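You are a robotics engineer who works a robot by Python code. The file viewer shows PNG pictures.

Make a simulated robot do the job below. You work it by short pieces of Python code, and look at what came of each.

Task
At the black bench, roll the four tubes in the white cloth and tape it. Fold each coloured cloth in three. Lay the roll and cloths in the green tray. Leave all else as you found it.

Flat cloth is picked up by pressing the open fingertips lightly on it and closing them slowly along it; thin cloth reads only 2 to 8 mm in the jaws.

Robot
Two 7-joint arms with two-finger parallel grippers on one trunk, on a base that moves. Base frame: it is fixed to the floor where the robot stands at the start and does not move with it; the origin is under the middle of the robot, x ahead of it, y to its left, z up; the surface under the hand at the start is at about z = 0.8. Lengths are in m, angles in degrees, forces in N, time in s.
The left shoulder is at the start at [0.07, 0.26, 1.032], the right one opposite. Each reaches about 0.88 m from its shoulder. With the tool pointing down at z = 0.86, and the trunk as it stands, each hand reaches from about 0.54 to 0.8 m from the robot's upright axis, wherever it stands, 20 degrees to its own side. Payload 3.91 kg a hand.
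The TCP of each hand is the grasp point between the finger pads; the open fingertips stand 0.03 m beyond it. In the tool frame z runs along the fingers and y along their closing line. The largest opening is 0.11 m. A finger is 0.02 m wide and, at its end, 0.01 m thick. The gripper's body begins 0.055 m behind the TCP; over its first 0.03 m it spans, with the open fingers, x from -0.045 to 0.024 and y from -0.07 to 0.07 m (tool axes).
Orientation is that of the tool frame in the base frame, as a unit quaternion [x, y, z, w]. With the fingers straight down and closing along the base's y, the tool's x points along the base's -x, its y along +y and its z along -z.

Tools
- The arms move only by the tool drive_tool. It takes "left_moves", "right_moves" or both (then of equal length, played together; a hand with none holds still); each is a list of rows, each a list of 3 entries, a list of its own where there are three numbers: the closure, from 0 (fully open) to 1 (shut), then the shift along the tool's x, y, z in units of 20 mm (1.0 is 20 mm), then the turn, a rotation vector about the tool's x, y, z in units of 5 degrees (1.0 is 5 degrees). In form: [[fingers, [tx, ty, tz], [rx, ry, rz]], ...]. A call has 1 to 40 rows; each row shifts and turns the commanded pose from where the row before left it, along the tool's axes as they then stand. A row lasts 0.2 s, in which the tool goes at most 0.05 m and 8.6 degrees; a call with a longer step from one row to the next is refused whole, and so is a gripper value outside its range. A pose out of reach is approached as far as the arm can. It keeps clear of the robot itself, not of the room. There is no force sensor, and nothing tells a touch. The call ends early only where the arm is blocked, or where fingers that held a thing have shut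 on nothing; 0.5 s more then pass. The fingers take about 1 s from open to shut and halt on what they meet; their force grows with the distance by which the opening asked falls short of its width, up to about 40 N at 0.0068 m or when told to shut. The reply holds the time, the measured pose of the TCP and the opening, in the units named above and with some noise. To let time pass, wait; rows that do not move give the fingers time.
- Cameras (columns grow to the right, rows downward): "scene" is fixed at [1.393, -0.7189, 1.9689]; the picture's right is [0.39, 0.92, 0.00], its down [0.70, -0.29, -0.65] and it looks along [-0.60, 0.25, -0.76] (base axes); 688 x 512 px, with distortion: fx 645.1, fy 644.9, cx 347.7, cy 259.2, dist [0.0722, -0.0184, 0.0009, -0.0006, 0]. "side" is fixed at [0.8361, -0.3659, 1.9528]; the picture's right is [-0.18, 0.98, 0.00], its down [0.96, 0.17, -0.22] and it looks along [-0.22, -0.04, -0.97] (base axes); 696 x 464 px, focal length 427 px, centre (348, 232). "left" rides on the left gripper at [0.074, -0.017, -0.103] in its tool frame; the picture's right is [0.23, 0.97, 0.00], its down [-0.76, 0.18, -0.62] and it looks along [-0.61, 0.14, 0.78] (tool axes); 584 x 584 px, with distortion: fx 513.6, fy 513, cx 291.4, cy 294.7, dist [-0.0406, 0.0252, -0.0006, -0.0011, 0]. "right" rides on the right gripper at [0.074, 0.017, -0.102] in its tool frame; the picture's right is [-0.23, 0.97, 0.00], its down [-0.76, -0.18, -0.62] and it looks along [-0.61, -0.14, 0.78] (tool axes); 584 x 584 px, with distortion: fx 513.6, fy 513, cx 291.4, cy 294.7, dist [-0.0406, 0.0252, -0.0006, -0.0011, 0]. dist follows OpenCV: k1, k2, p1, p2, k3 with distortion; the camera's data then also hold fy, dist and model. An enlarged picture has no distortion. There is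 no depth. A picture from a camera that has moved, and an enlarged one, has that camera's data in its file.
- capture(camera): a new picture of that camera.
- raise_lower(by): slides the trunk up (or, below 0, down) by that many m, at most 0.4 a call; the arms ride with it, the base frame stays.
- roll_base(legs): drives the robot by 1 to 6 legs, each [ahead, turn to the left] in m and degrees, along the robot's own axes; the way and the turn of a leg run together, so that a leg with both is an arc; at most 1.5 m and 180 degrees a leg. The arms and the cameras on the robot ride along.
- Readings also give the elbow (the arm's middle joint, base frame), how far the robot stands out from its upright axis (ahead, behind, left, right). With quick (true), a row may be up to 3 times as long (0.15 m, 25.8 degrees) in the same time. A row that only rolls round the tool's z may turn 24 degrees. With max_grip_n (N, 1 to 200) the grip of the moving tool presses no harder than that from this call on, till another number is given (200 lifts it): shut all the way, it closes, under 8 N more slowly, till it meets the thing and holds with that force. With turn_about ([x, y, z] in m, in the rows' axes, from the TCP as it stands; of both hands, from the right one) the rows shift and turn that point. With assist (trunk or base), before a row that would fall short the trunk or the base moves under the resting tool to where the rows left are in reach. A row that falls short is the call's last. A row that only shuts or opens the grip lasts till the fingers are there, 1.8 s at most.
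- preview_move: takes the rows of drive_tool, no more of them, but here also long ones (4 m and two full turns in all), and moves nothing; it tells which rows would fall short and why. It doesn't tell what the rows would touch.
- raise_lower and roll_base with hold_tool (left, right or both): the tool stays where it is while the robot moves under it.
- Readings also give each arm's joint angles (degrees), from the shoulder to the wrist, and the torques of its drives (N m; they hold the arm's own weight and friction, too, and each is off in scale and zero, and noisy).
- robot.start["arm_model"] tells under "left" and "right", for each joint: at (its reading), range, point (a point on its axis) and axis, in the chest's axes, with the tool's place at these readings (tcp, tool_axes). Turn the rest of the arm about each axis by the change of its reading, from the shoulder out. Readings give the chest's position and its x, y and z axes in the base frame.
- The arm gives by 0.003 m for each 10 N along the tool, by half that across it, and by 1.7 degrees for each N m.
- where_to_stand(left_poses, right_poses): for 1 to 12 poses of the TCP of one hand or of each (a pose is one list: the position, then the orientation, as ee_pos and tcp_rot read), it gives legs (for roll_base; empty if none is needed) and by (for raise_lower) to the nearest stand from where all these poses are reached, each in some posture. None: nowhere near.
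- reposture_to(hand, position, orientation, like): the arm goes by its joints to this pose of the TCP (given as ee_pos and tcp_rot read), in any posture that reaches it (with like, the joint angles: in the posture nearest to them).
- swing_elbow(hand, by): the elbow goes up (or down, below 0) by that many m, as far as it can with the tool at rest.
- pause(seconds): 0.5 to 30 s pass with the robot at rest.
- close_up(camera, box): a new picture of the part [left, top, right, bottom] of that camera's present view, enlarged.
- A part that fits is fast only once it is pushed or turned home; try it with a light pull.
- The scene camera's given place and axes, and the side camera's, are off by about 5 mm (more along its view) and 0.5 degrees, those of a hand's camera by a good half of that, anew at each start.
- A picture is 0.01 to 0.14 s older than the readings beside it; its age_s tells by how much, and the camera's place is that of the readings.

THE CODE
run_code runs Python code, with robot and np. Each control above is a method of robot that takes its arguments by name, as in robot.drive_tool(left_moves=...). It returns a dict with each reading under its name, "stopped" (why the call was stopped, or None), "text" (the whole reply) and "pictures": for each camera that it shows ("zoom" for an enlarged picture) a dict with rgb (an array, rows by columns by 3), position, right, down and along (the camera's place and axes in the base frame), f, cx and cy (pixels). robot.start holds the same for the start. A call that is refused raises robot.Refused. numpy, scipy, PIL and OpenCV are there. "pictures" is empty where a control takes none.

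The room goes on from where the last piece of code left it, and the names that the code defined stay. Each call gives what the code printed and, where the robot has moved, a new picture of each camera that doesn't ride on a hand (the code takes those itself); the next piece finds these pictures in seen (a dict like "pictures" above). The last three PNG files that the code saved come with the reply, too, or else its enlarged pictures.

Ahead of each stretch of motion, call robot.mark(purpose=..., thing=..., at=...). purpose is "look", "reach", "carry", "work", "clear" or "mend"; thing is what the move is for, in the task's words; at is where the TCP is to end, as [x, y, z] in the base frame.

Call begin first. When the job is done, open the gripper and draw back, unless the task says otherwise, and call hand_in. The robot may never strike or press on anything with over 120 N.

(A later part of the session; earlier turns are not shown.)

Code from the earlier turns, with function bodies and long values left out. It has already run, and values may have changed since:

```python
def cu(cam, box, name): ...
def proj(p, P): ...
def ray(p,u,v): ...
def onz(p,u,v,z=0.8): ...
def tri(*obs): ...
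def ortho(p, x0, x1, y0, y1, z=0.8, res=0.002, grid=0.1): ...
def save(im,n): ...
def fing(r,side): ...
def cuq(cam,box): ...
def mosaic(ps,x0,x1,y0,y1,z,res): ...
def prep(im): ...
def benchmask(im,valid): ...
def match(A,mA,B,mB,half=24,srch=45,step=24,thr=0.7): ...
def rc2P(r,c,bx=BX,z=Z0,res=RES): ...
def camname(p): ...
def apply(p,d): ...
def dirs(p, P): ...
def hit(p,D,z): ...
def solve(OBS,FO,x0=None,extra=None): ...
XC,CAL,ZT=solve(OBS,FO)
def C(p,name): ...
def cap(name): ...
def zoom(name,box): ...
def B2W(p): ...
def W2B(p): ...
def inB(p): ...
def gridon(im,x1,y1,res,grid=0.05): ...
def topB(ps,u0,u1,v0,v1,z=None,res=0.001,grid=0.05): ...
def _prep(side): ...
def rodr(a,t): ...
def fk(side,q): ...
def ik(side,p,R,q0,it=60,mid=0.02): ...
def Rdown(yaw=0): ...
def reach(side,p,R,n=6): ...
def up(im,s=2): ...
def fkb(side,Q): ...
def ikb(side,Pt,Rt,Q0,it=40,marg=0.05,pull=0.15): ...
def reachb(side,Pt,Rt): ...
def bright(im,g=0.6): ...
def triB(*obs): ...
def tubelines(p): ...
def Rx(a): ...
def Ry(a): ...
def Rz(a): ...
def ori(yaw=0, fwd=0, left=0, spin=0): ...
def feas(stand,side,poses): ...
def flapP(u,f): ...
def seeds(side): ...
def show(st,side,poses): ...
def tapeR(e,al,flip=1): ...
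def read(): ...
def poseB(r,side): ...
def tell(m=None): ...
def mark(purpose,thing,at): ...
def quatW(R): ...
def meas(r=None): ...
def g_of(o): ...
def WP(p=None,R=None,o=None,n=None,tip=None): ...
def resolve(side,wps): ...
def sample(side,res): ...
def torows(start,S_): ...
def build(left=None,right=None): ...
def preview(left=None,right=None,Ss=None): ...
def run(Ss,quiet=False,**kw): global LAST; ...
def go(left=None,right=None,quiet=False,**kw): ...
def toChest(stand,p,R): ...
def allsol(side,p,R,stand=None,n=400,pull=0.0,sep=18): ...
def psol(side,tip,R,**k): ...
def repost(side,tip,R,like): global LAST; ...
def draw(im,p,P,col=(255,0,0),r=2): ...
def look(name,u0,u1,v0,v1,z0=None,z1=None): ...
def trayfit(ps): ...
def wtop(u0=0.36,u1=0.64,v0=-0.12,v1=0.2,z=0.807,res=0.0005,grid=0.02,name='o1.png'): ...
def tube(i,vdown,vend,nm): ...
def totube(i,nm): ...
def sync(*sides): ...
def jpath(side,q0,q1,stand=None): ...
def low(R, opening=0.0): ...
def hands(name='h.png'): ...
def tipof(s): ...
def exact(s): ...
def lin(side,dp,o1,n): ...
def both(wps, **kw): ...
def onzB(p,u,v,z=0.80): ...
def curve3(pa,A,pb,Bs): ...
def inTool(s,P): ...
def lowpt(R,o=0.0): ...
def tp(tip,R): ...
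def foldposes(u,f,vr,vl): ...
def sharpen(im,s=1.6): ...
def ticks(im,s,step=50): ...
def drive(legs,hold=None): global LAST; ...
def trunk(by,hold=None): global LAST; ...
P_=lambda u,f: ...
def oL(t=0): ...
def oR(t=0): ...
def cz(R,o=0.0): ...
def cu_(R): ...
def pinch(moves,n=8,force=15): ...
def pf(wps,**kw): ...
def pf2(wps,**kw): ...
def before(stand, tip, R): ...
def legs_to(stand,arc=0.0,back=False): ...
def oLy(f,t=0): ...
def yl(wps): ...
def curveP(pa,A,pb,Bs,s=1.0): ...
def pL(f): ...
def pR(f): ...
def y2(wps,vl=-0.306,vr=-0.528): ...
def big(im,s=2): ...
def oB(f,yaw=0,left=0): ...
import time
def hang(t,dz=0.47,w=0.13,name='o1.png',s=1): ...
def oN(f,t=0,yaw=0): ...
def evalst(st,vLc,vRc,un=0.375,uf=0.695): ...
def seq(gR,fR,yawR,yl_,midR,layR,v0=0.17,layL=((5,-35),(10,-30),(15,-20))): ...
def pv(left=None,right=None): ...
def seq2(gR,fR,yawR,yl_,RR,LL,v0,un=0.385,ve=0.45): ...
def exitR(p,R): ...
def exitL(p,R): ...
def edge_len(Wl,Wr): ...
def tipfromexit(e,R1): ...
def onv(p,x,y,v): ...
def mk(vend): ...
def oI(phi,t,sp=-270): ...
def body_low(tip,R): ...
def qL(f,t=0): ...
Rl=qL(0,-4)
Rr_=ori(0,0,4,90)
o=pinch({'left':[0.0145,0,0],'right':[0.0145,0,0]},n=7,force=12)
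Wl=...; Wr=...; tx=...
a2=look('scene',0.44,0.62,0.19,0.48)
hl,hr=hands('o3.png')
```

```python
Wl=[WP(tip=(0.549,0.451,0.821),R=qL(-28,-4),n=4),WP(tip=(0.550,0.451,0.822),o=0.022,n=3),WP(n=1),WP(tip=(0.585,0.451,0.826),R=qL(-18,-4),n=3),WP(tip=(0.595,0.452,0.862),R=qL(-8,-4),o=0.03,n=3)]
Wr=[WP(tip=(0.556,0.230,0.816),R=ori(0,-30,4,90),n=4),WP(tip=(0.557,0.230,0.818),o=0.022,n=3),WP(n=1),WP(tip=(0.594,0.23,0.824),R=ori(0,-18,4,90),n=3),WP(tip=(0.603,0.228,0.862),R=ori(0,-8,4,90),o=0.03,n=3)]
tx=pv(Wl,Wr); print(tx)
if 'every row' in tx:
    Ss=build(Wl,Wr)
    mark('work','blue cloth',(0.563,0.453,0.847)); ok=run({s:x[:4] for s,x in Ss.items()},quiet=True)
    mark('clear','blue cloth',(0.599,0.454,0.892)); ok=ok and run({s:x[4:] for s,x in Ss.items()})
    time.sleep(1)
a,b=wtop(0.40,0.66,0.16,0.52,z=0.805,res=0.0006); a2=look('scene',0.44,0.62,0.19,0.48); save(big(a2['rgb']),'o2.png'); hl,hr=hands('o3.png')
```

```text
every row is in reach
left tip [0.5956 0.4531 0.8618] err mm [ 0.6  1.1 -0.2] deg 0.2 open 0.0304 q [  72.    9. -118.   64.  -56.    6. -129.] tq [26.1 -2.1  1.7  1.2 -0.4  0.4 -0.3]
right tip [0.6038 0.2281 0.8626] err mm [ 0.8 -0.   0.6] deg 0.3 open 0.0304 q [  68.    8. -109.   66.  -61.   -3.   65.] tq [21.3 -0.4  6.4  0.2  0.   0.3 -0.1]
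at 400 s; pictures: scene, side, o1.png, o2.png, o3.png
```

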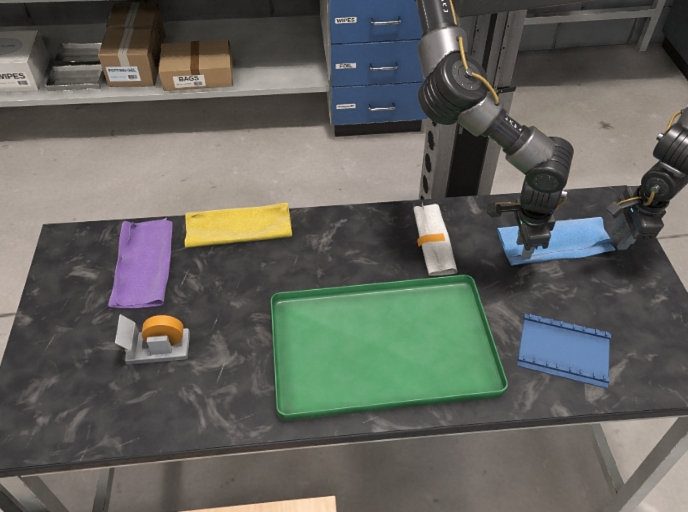

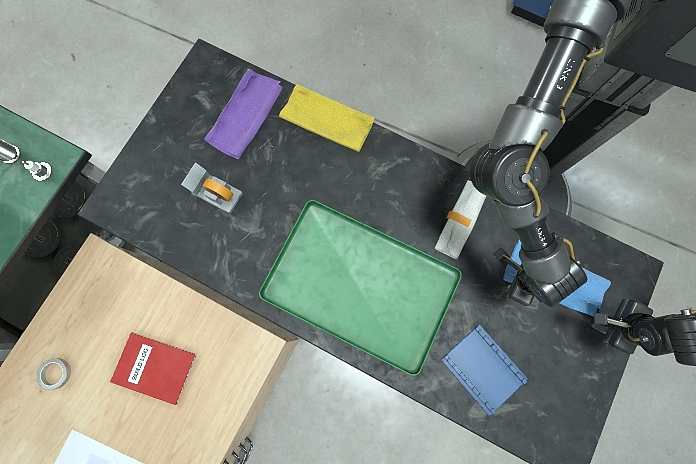

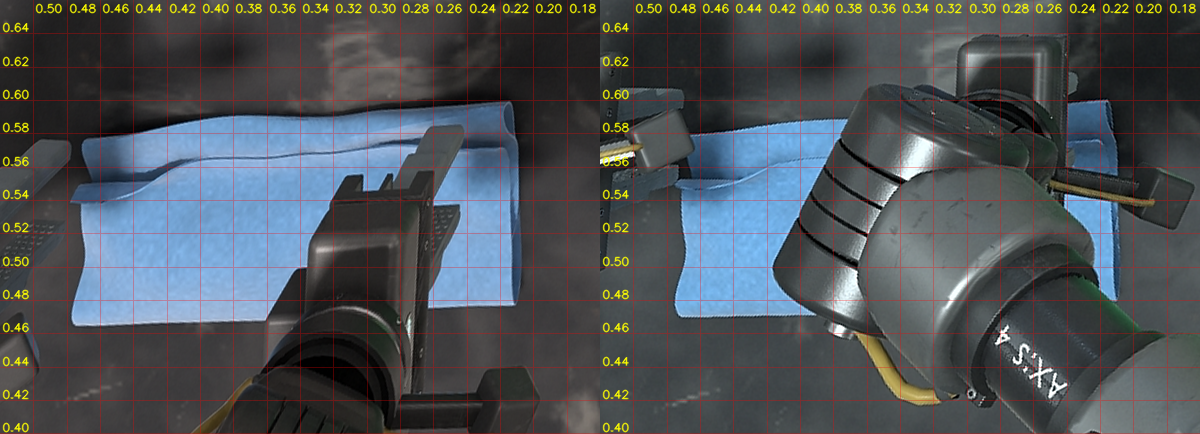

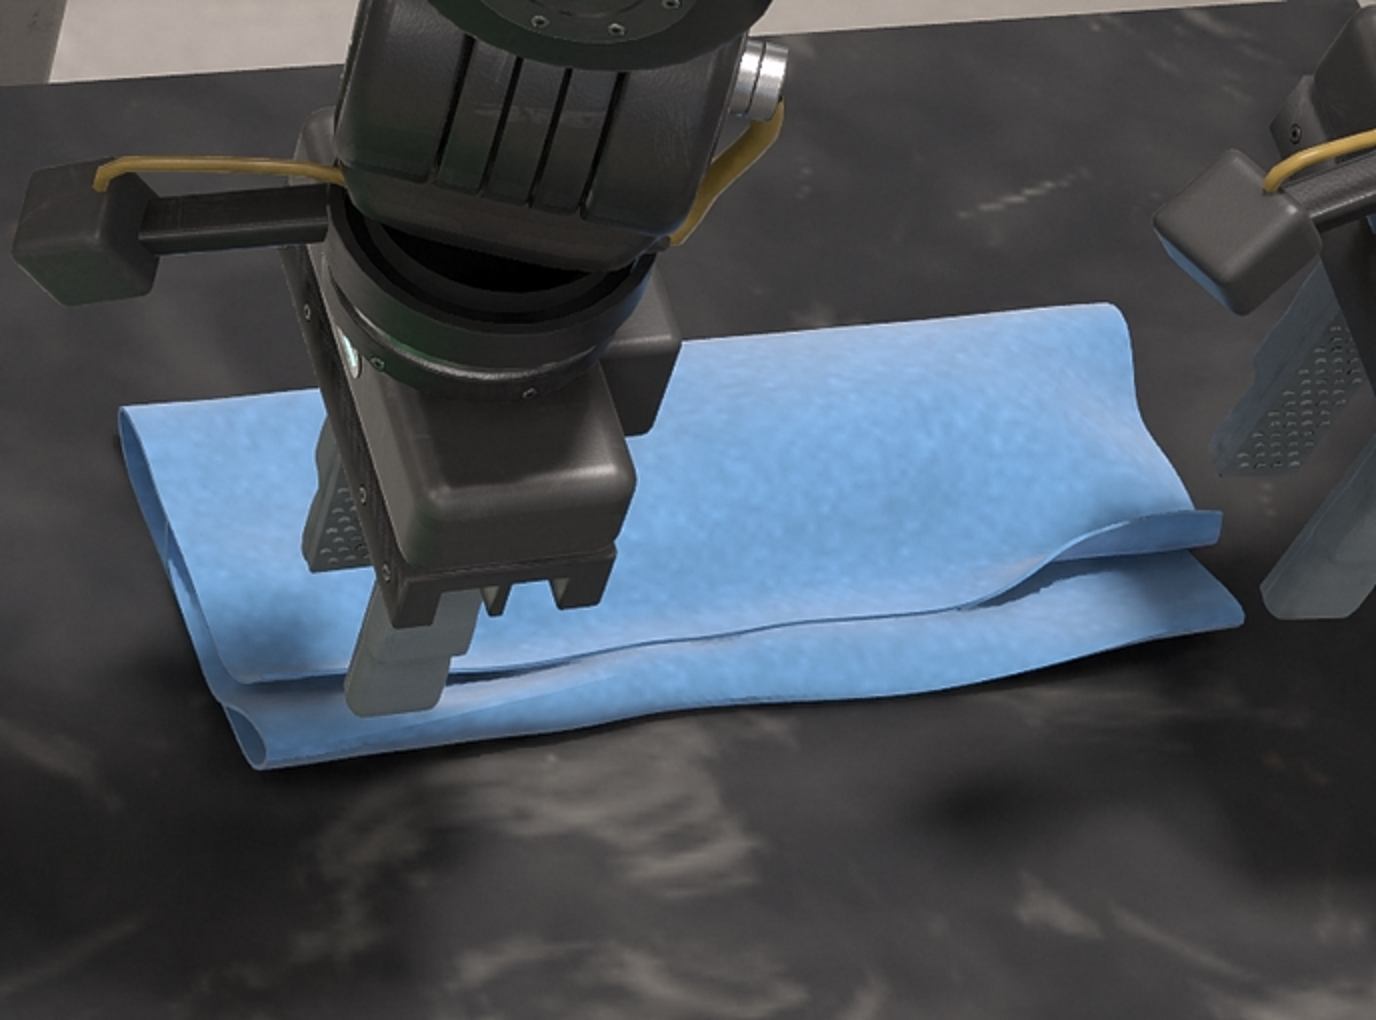

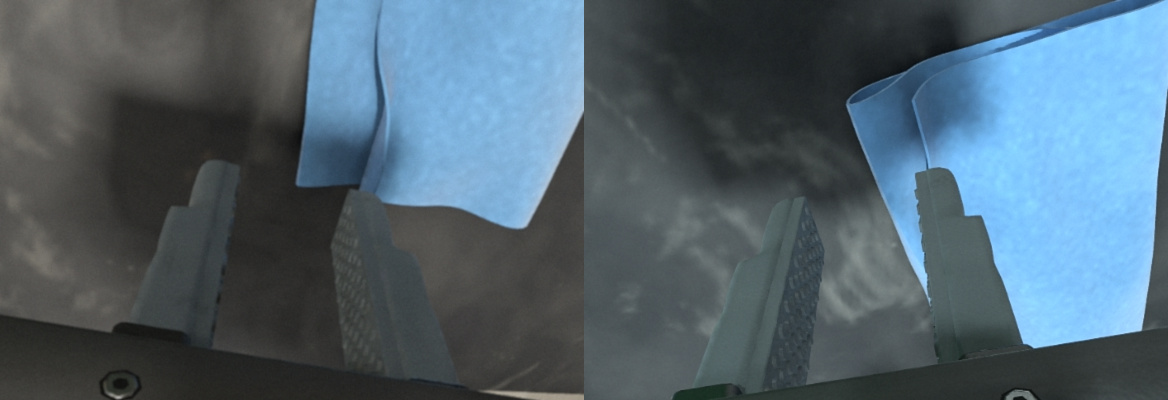

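```python
ta=look('scene',0.62,0.96,-0.37,0.13); tb=look('side',0.62,0.96,-0.37,0.13)
save(big(tb['rgb']),'o1.png'); save(big(ta['rgb']),'o2.png')
save(topB([tb],0.61,0.97,-0.38,0.14,z=0.803,res=0.0004,grid=0.02),'o3.png')
```

```text
at 400 s; pictures: o1.png, o2.png, o3.png
```

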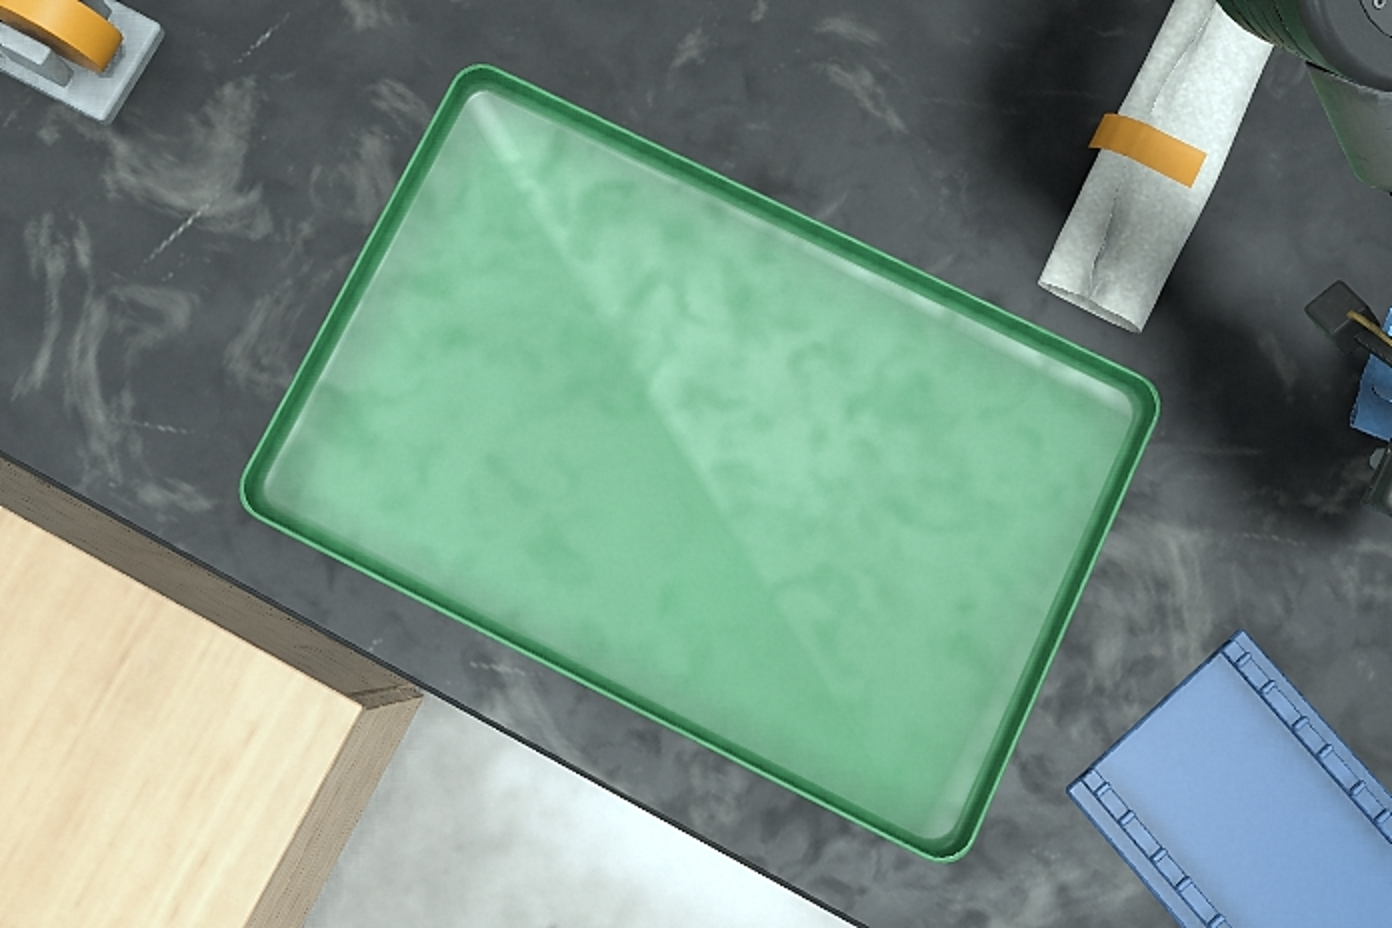

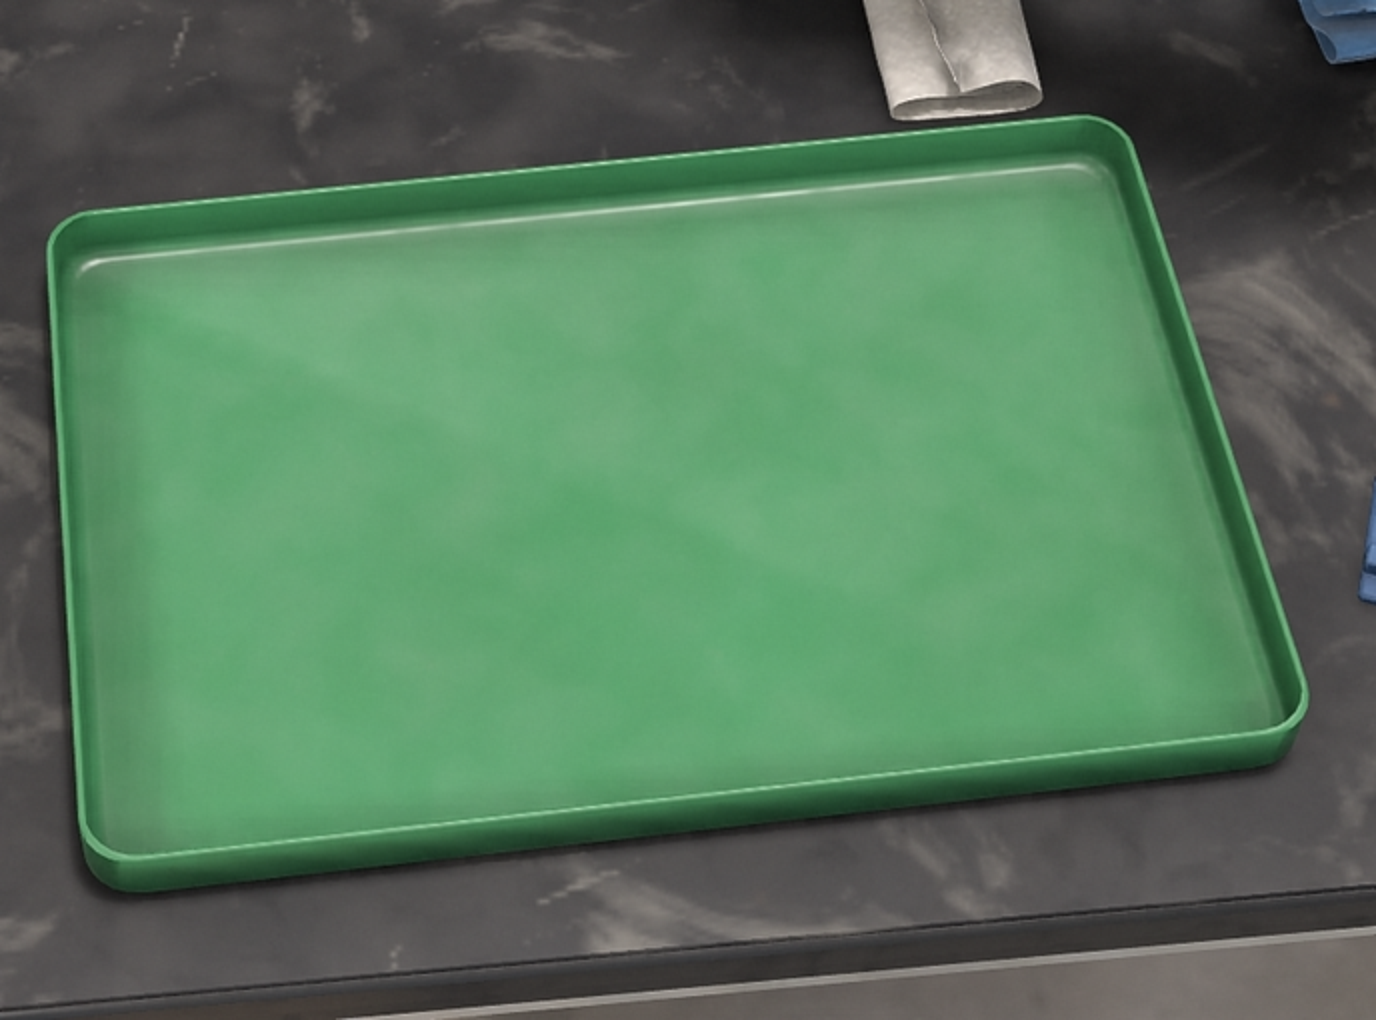

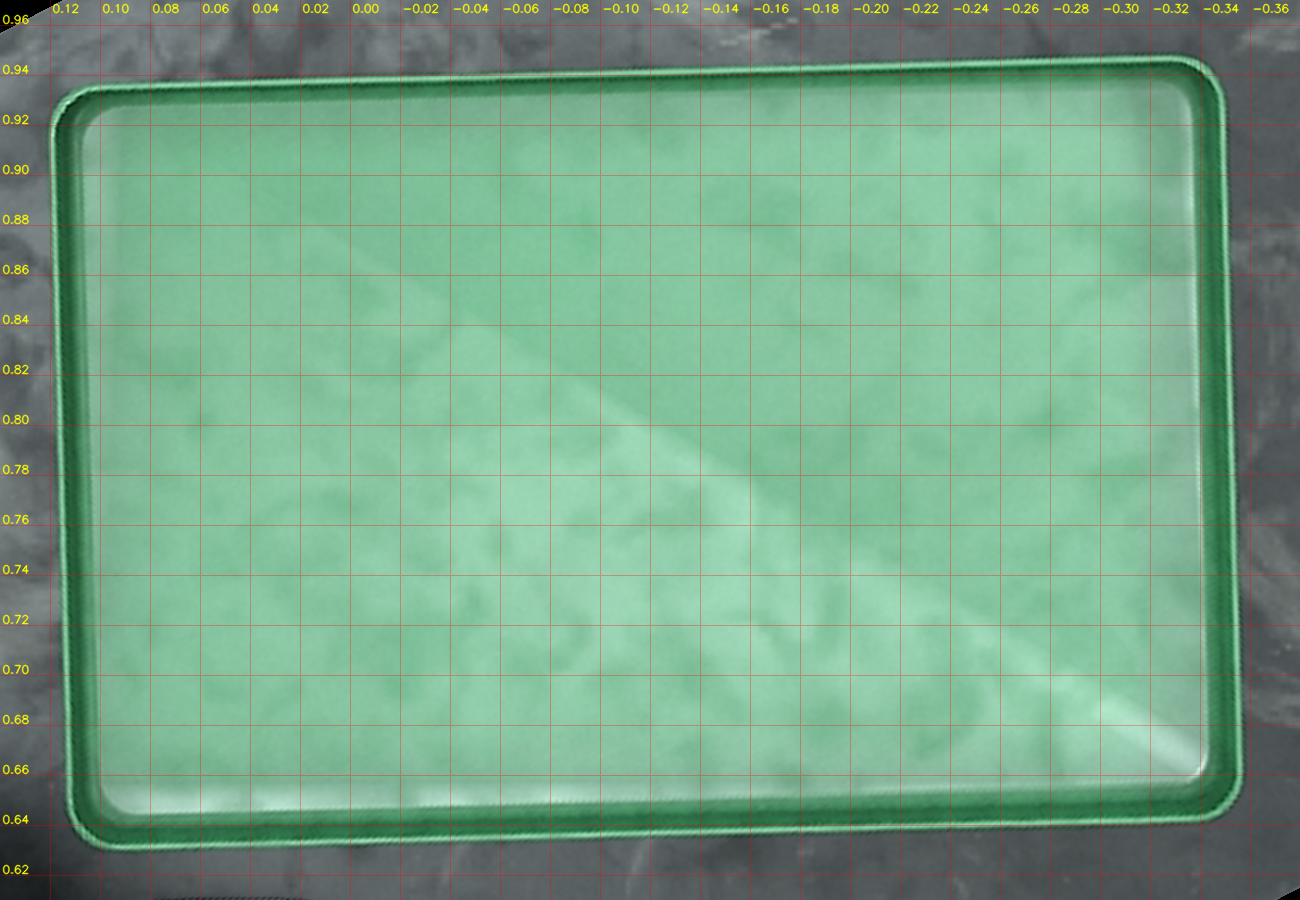

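```python
def slotposes(vs,ff=8,fn=8):
    return ([tp((0.89,vs,z),ori(0,ff,4,90)) for z in (0.81,0.90)],[tp((0.692,vs,z),ori(0,fn,-4,-90)) for z in (0.81,0.90)])
for zc in (1.426,1.39,1.35):
  for ub in (0.20,0.24,0.28):
    for ph in (0,15):
      out=[]
      for dv in (-0.12,-0.06,0,0.06,0.12,0.18,0.24):
        st=(ub,0,ph,zc); Rp,Lp=slotposes(dv); m=min(feas(st,'right',Rp)[0].min(),feas(st,'left',Lp)[0].min()); out.append('%2d'%m if m>0 else ' .')
      print(zc,ub,ph,' '.join(out))
```

```text
1.426 0.2 0  .  .  .  .  .  .  .
1.426 0.2 15  .  .  .  .  .  .  .
1.426 0.24 0  7  .  .  .  .  .  .
1.426 0.24 15  .  .  9 15  .  .  .
1.426 0.28 0  8 15  4  .  .  .  .
1.426 0.28 15  .  4 11 18 10  .  .
1.39 0.2 0  .  .  .  .  .  .  .
1.39 0.2 15  .  .  6  .  .  .  .
1.39 0.24 0  7 12  .  .  .  .  .
1.39 0.24 15  .  .  9 17  .  .  .
1.39 0.28 0  8 14 11  .  .  .  .
1.39 0.28 15  .  3 10 16 15  .  .
1.35 0.2 0  6  .  .  .  .  .  .
1.35 0.2 15  .  .  6 15  .  .  .
1.35 0.24 0  6 15  7  .  .  .  .
1.35 0.24 15  .  .  8 15 14  .  .
1.35 0.28 0  7 10  8  4  .  .  .
1.35 0.28 15  .  3  8 13 11  7  .
at 400 s; pictures: none, as the robot has not moved
```

```python
T1=(0.275,-0.02,15,1.385)
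def pickR(yaw=0,f=5,t=7): return ori(yaw,f,t,0)
def pickL(yaw=0,f=5,t=-7): return ori(yaw,f,t,-180)
def pair(c,yaw,half,z,tl=-7,tr=7,f=0):
    # packet's axis is v turned by yaw; left grip at +half, right grip at -half
    d=np.array([-np.sin(np.radians(yaw)),np.cos(np.radians(yaw)),0]); c=np.array([c[0],c[1],z])
    return (c+half*d,ori(yaw,f,tl,-180)),(c-half*d,ori(yaw,f,tr,0))
for tl,tr in ((-7,7),(-15,-5),(-20,-15)):
    (lp,lR),(rp,rR)=pair((0.788,0.040),91.5,0.097,0.81,tl,tr)
    print(tl,tr,[ (show(st,'left',[tp(lp,lR),tp(lp+[0,0,0.08],lR)]),show(st,'right',[tp(rp,rR),tp(rp+[0,0,0.08],rR)])) for st in (T1,(0.275,-0.02,12,1.40),(0.26,-0.02,15,1.385),(0.26,-0.04,18,1.385))])
for tl,tr in ((-7,7),(-15,-5),(-20,-15)):
    (l0,lR0),(r0,rR0)=pair((0.53,0.342),3,0.097,0.805,f=5)
    (lp,lR),(rp,rR)=pair((0.788,0.040),91.5,0.097,0.81,tl,tr)
    lpb,lRb=before(T1,lp,lR); rpb,rRb=before(T1,rp,rR); cm=(lpb+rpb)/2
    (l1,lR1),(r1,rR1)=pair((0.56,0.345),35,0.097,0.905,(tl-7)/2,(tr+7)/2)
    Wl=[WP(tip=l0+[0,0,0.05],R=lR0,n=11),WP(tip=l0,n=3),WP(tip=l0+[0,0,0.05],n=3),WP(tip=l1,R=lR1,n=6),WP(tip=lpb+[0,0,0.07],R=lRb,n=8),WP(tip=lpb,n=3)]
    Wr=[WP(tip=r0+[0,0,0.05],R=rR0,n=11),WP(tip=r0,n=3),WP(tip=r0+[0,0,0.05],n=3),WP(tip=r1,R=rR1,n=6),WP(tip=rpb+[0,0,0.07],R=rRb,n=8),WP(tip=rpb,n=3)]
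    print(tl,tr,cm,pv(Wl,Wr)[:400])
```

```text
-7 7 [('15 14', '13 16'), ('18 15', ' . 13'), ('15 14', ' . 16'), ('15 13', ' 9 17')]
-15 -5 [('20 16', '20 15'), ('23 18', '15 16'), ('19 17', '19 17'), ('19 17', '20 17')]
-20 -15 [('24 20', '25 20'), ('27 22', '21 20'), ('23 21', '24 21'), ('23 20', '25 22')]
-7 7 [0.6247 0.2459 0.8505] right hand would fall short: row 39, 40 (row 39: joint 3 at its end (1 is at the shoulder); short by 0.016 m and 0.0 degrees; another posture of the arm reaches the last pose; with assist the robot looks for a place from which the rows are in reach)
-15 -5 [0.6247 0.2459 0.8505] every row is in reach
-20 -15 [0.6247 0.2459 0.8505] every row is in reach
at 400 s; pictures: scene, side
```

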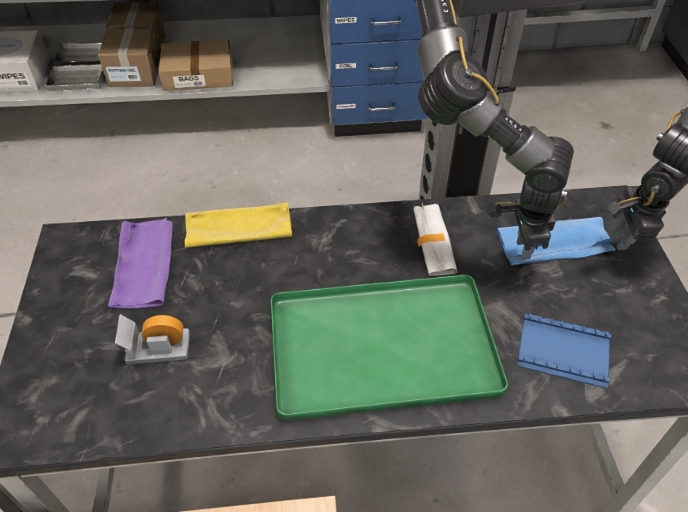

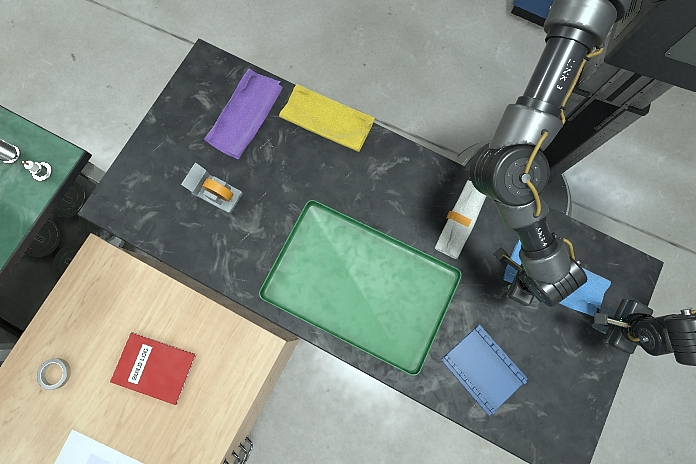

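```python
Wl=[WP(tip=(0.527,0.457,0.86),R=pickL(3),o=0.04,n=11)]
Wr=[WP(tip=(0.537,0.226,0.86),R=pickR(3),o=0.04,n=11)]
tx=pv(Wl,Wr); print(tx)
if 'every row' in tx:
    mark('reach','blue cloth',(0.525,0.46,0.89))
    go(Wl,Wr)
    hl,hr=cap('left'),cap('right')
    save(np.hstack([topB([hl],0.45,0.62,0.41,0.51,z=0.803,res=0.0002,grid=0.01),topB([hr],0.45,0.62,0.17,0.27,z=0.803,res=0.0002,grid=0.01)]),'o2.png')
    a,b=wtop(0.44,0.64,0.17,0.51,z=0.803,res=0.0005); hands('o3.png')
```

```text
every row is in reach
left tip [0.5273 0.4577 0.8602] err mm [0.5 0.7 0.2] deg 0.3 open 0.0391 q [ 57.  27. -96.  93. -59. -30. -37.] tq [21.4  0.8  3.   5.  -0.1 -0.  -0.2]
right tip [0.5373 0.2262 0.8597] err mm [ 0.3  0.3 -0.3] deg 0.2 open 0.0391 q [ 52.  18. -91.  91. -66. -38. 157.] tq [17.4  0.2  6.6  2.7  0.5  0.2 -0. ]
at 404 s; pictures: scene, side, o2.png, o1.png, o3.png
```

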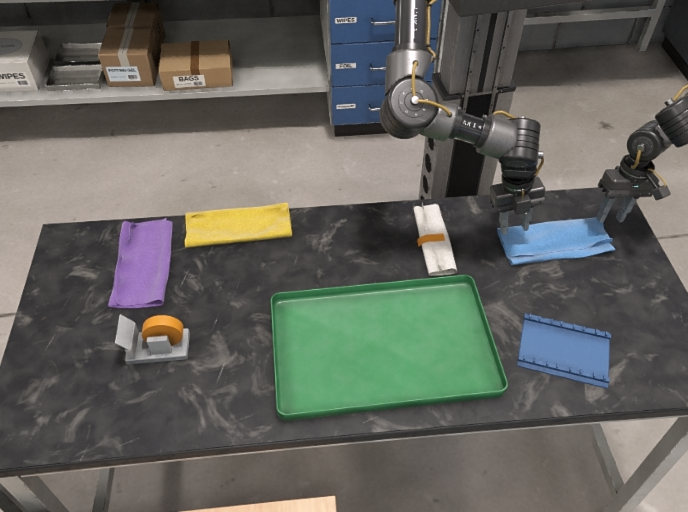

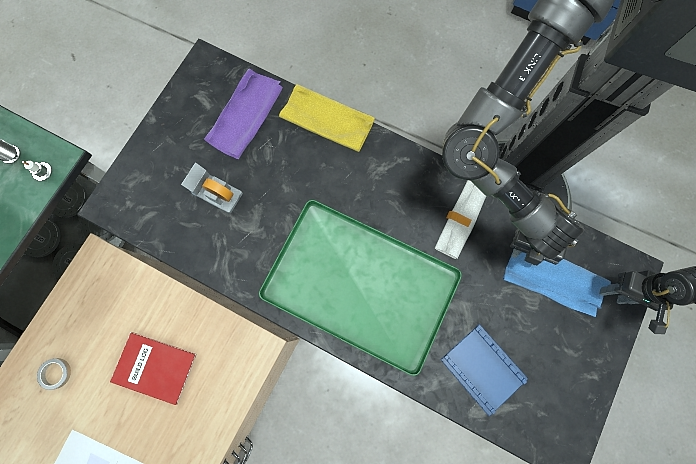

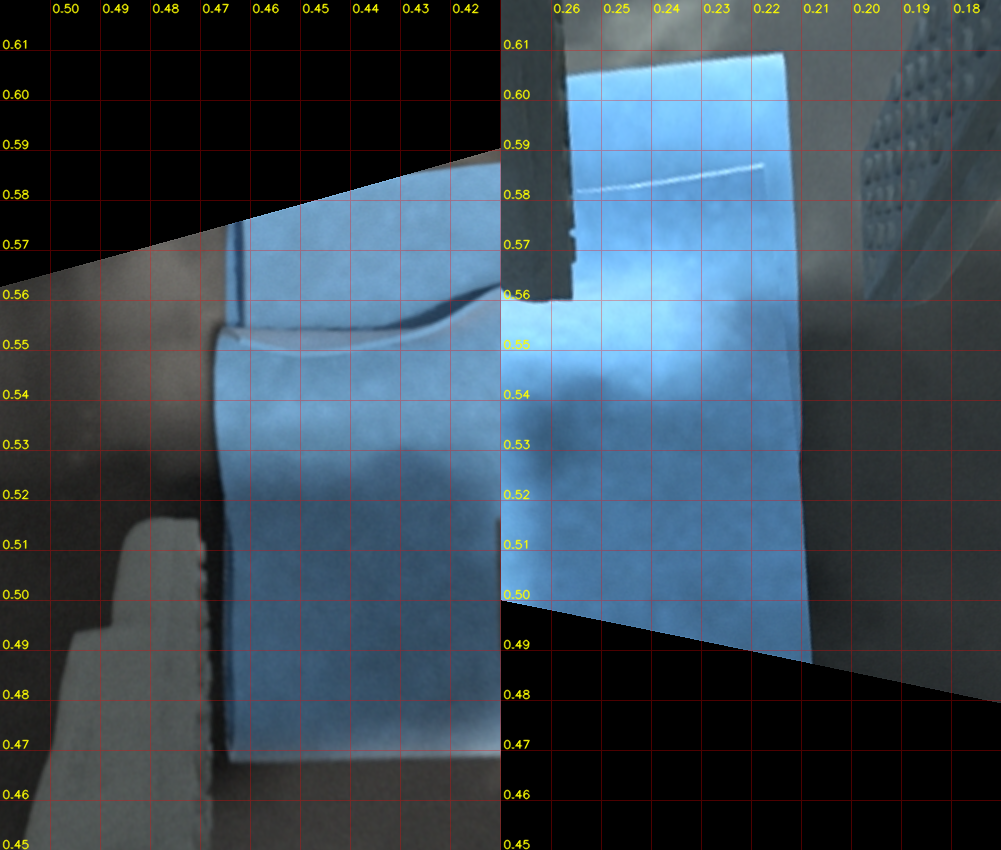

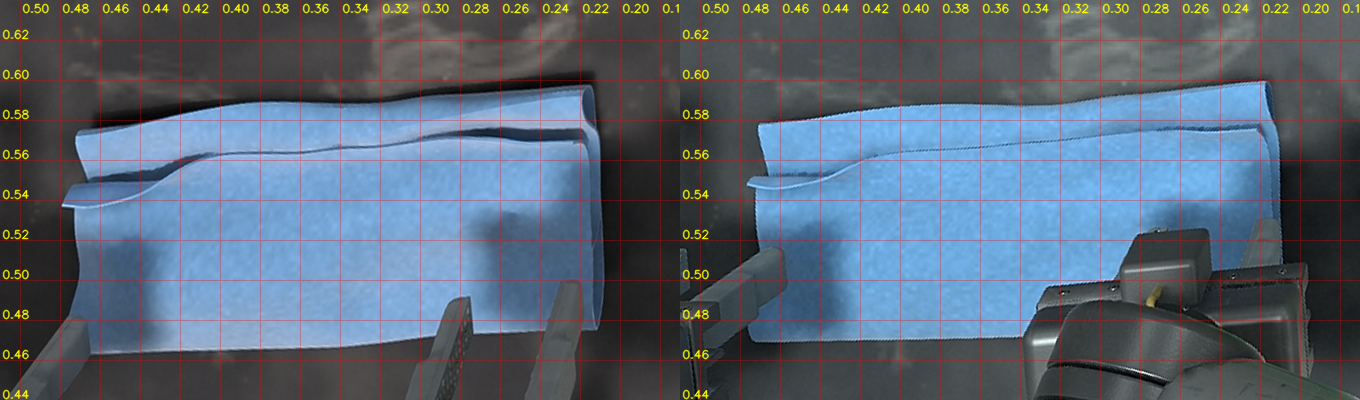

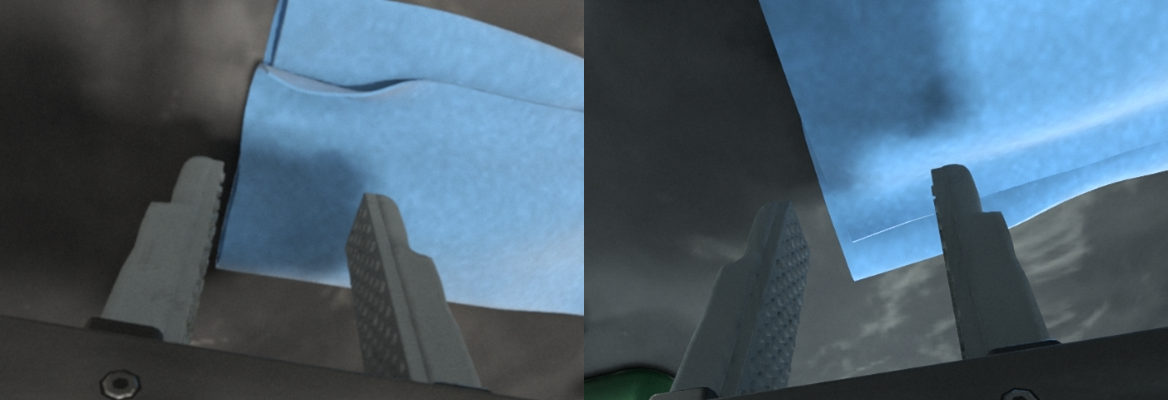

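```python
Wl=[WP(tip=(0.524,0.4497,0.825),o=0.039,n=3),WP(tip=(0.524,0.4497,0.801),n=3)]
Wr=[WP(tip=(0.537,0.227,0.825),o=0.039,n=3),WP(tip=(0.537,0.227,0.801),n=3)]
mark('reach','blue cloth',(0.522,0.453,0.832))
go(Wl,Wr); hands('o3.png')
```

```text
left tip [0.5236 0.4508 0.8044] err mm [-0.3  1.   3.4] deg 0.2 open 0.0391 q [ 52.  24. -98.  83. -51. -30. -45.] tq [18.  -0.3  0.2  4.2 -0.2  0.3 -0.2]
right tip [0.5364 0.2266 0.8034] err mm [-0.6 -0.2  2.4] deg 0.4 open 0.0391 q [ 48.  17. -93.  81. -56. -37. 145.] tq [14.   0.1  5.2  2.1  0.2  0.2  0.1]
at 406 s; pictures: scene, side, o3.png
```

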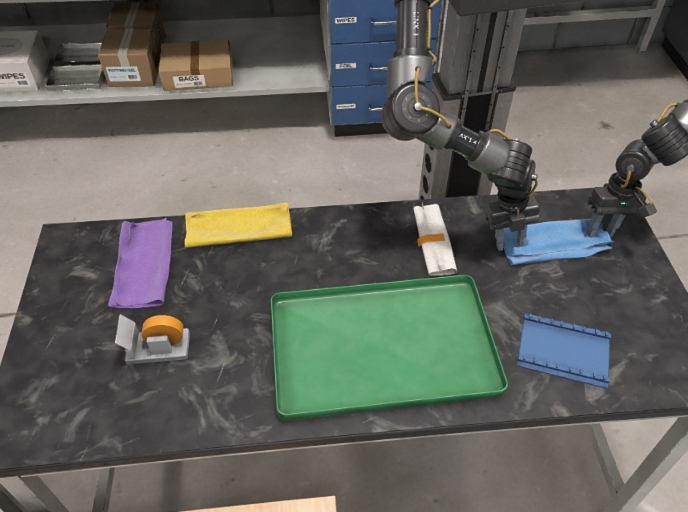

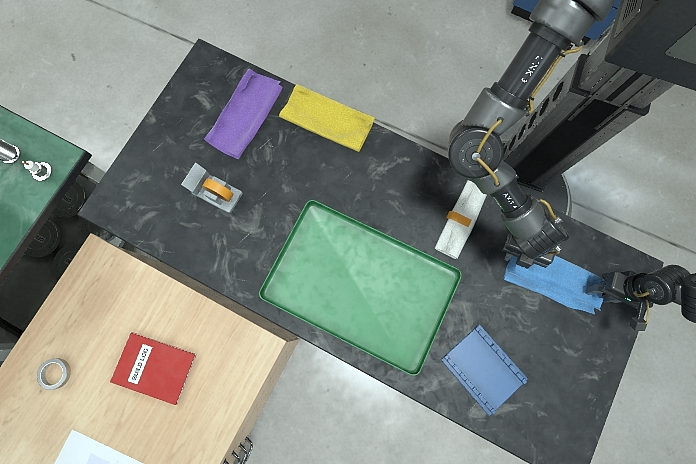

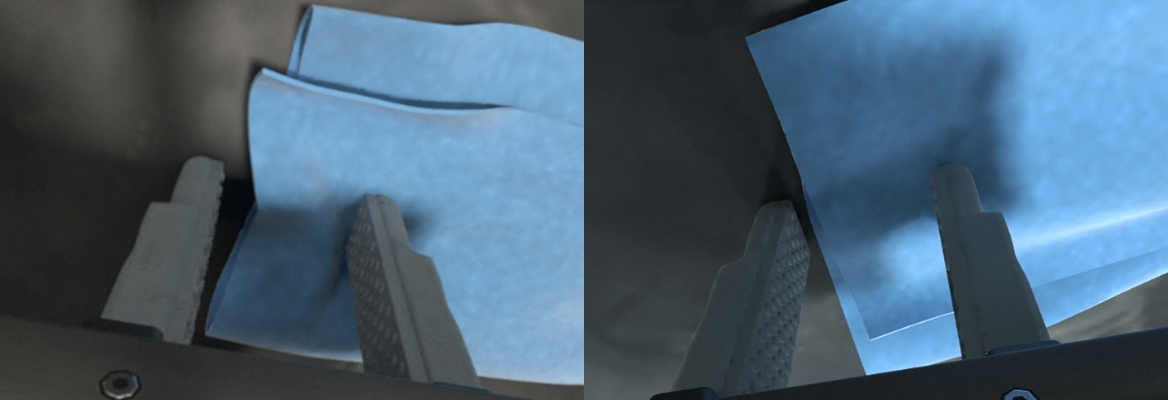

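```python
d=np.array([-np.sin(np.radians(3)),np.cos(np.radians(3)),0])
mark('reach','blue cloth',(0.523,0.437,0.834))
o=pinch({'left':list(-0.0155*d+[0,0,0.0025]),'right':list(0.0155*d+[0,0,0.002])},n=8,force=10); print(o)
a=look('scene',0.46,0.61,0.19,0.48); save(big(a['rgb']),'o1.png'); hands('o3.png')
```

```text
left tip [0.5245 0.4347 0.8045] err mm [-0.2  0.4  1. ] deg 0.2 open 0.0095 q [ 52.  22. -98.  83. -52. -31. -44.] tq [21.3 -0.3  2.2  4.6 -0.   0.2 -0.3]
right tip [0.5366 0.2432 0.8029] err mm [ 0.3  0.7 -0.1] deg 0.2 open 0.0114 q [ 48.  15. -94.  80. -56. -37. 146.] tq [16.7 -0.8  5.8  2.7  0.3  0.1 -0.1]
{'left': 0.0095, 'right': 0.0114}
at 409 s; pictures: scene, side, o1.png, o3.png
```

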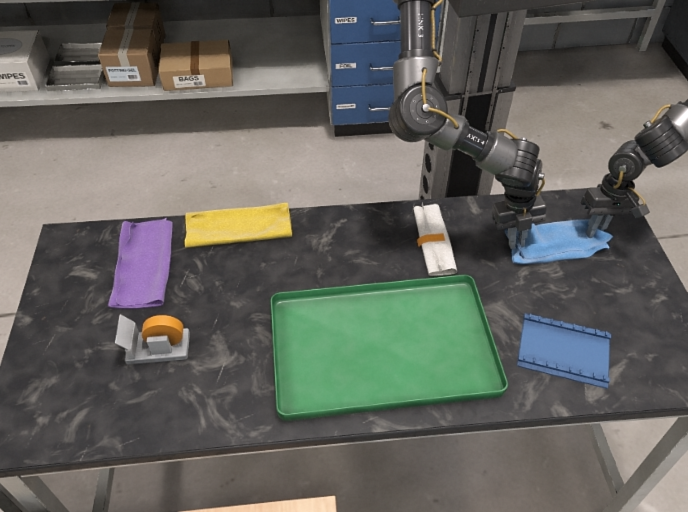

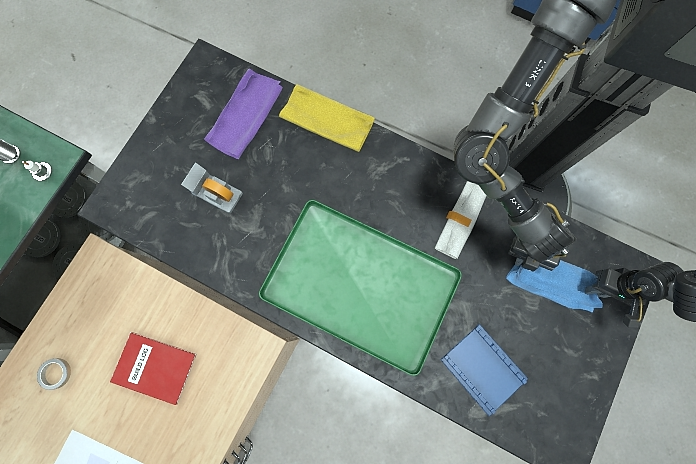

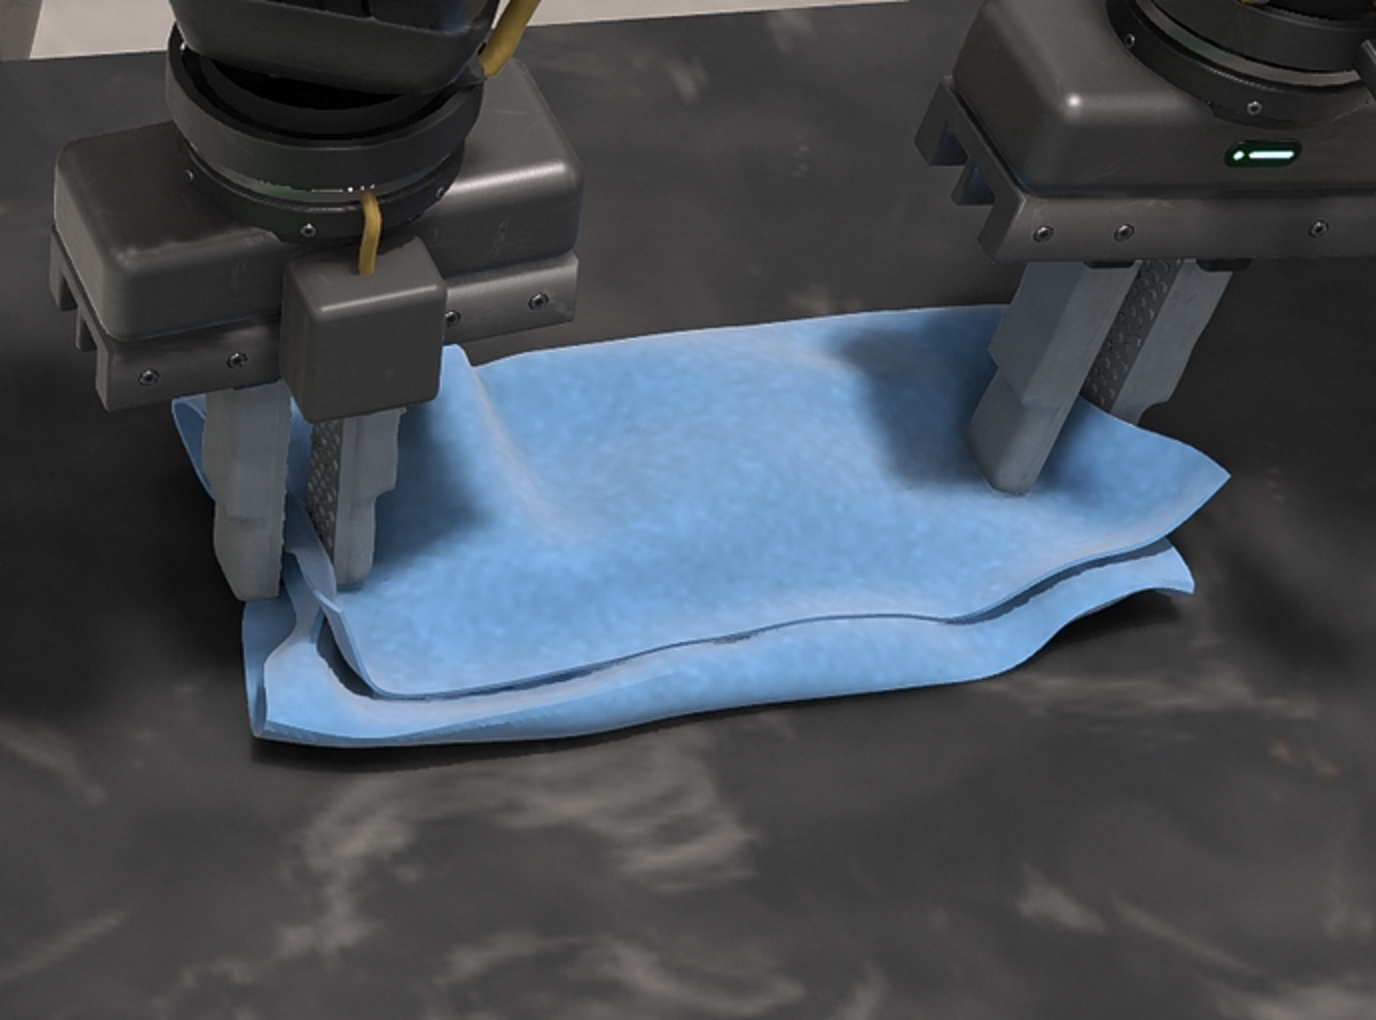

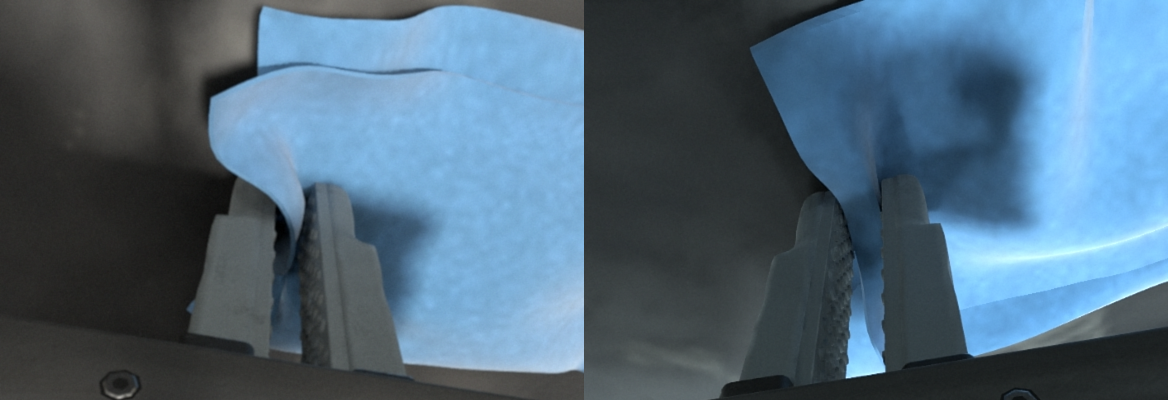

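```python
go([WP(n=3)],[WP(n=3)])
mark('carry','blue cloth',(0.525,0.437,0.885))
go([WP(tip=tipof('left')+[0,0,0.05],n=4)],[WP(tip=tipof('right')+[0,0,0.05],n=4)])
a=look('scene',0.44,0.61,0.19,0.48,ZT,0.87); save(big(a['rgb']),'o1.png'); hands('o3.png'); b=look('side',0.44,0.61,0.19,0.48,ZT,0.87); save(b['rgb'],'o2.png')
```

```text
left tip [0.5244 0.4347 0.8041] err mm [-0.3  0.5  0.6] deg 0.2 open 0.0095 q [ 52.  22. -98.  83. -52. -31. -44.] tq [20.6 -0.2  1.7  4.3 -0.1  0.1 -0.3]
right tip [0.5364 0.2431 0.8029] err mm [ 0.2  0.6 -0.1] deg 0.2 open 0.0114 q [ 48.  15. -94.  80. -56. -37. 146.] tq [16.3 -0.   6.6  3.   0.4  0.  -0.1]
left tip [0.5248 0.435  0.8541] err mm [0.  0.8 0.6] deg 0.1 open 0.0095 q [ 56.  24. -96.  92. -59. -32. -35.] tq [22.  -0.4  3.   4.4 -0.1  0.1 -0.3]
right tip [0.5357 0.2425 0.8523] err mm [-0.6  0.  -0.7] deg 0.2 open 0.0114 q [ 51.  16. -90.  89. -66. -39. 156.] tq [16.3  0.1  7.4  3.5  0.2  0.1 -0.1]
at 411 s; pictures: scene, side, o1.png, o3.png, o2.png
```

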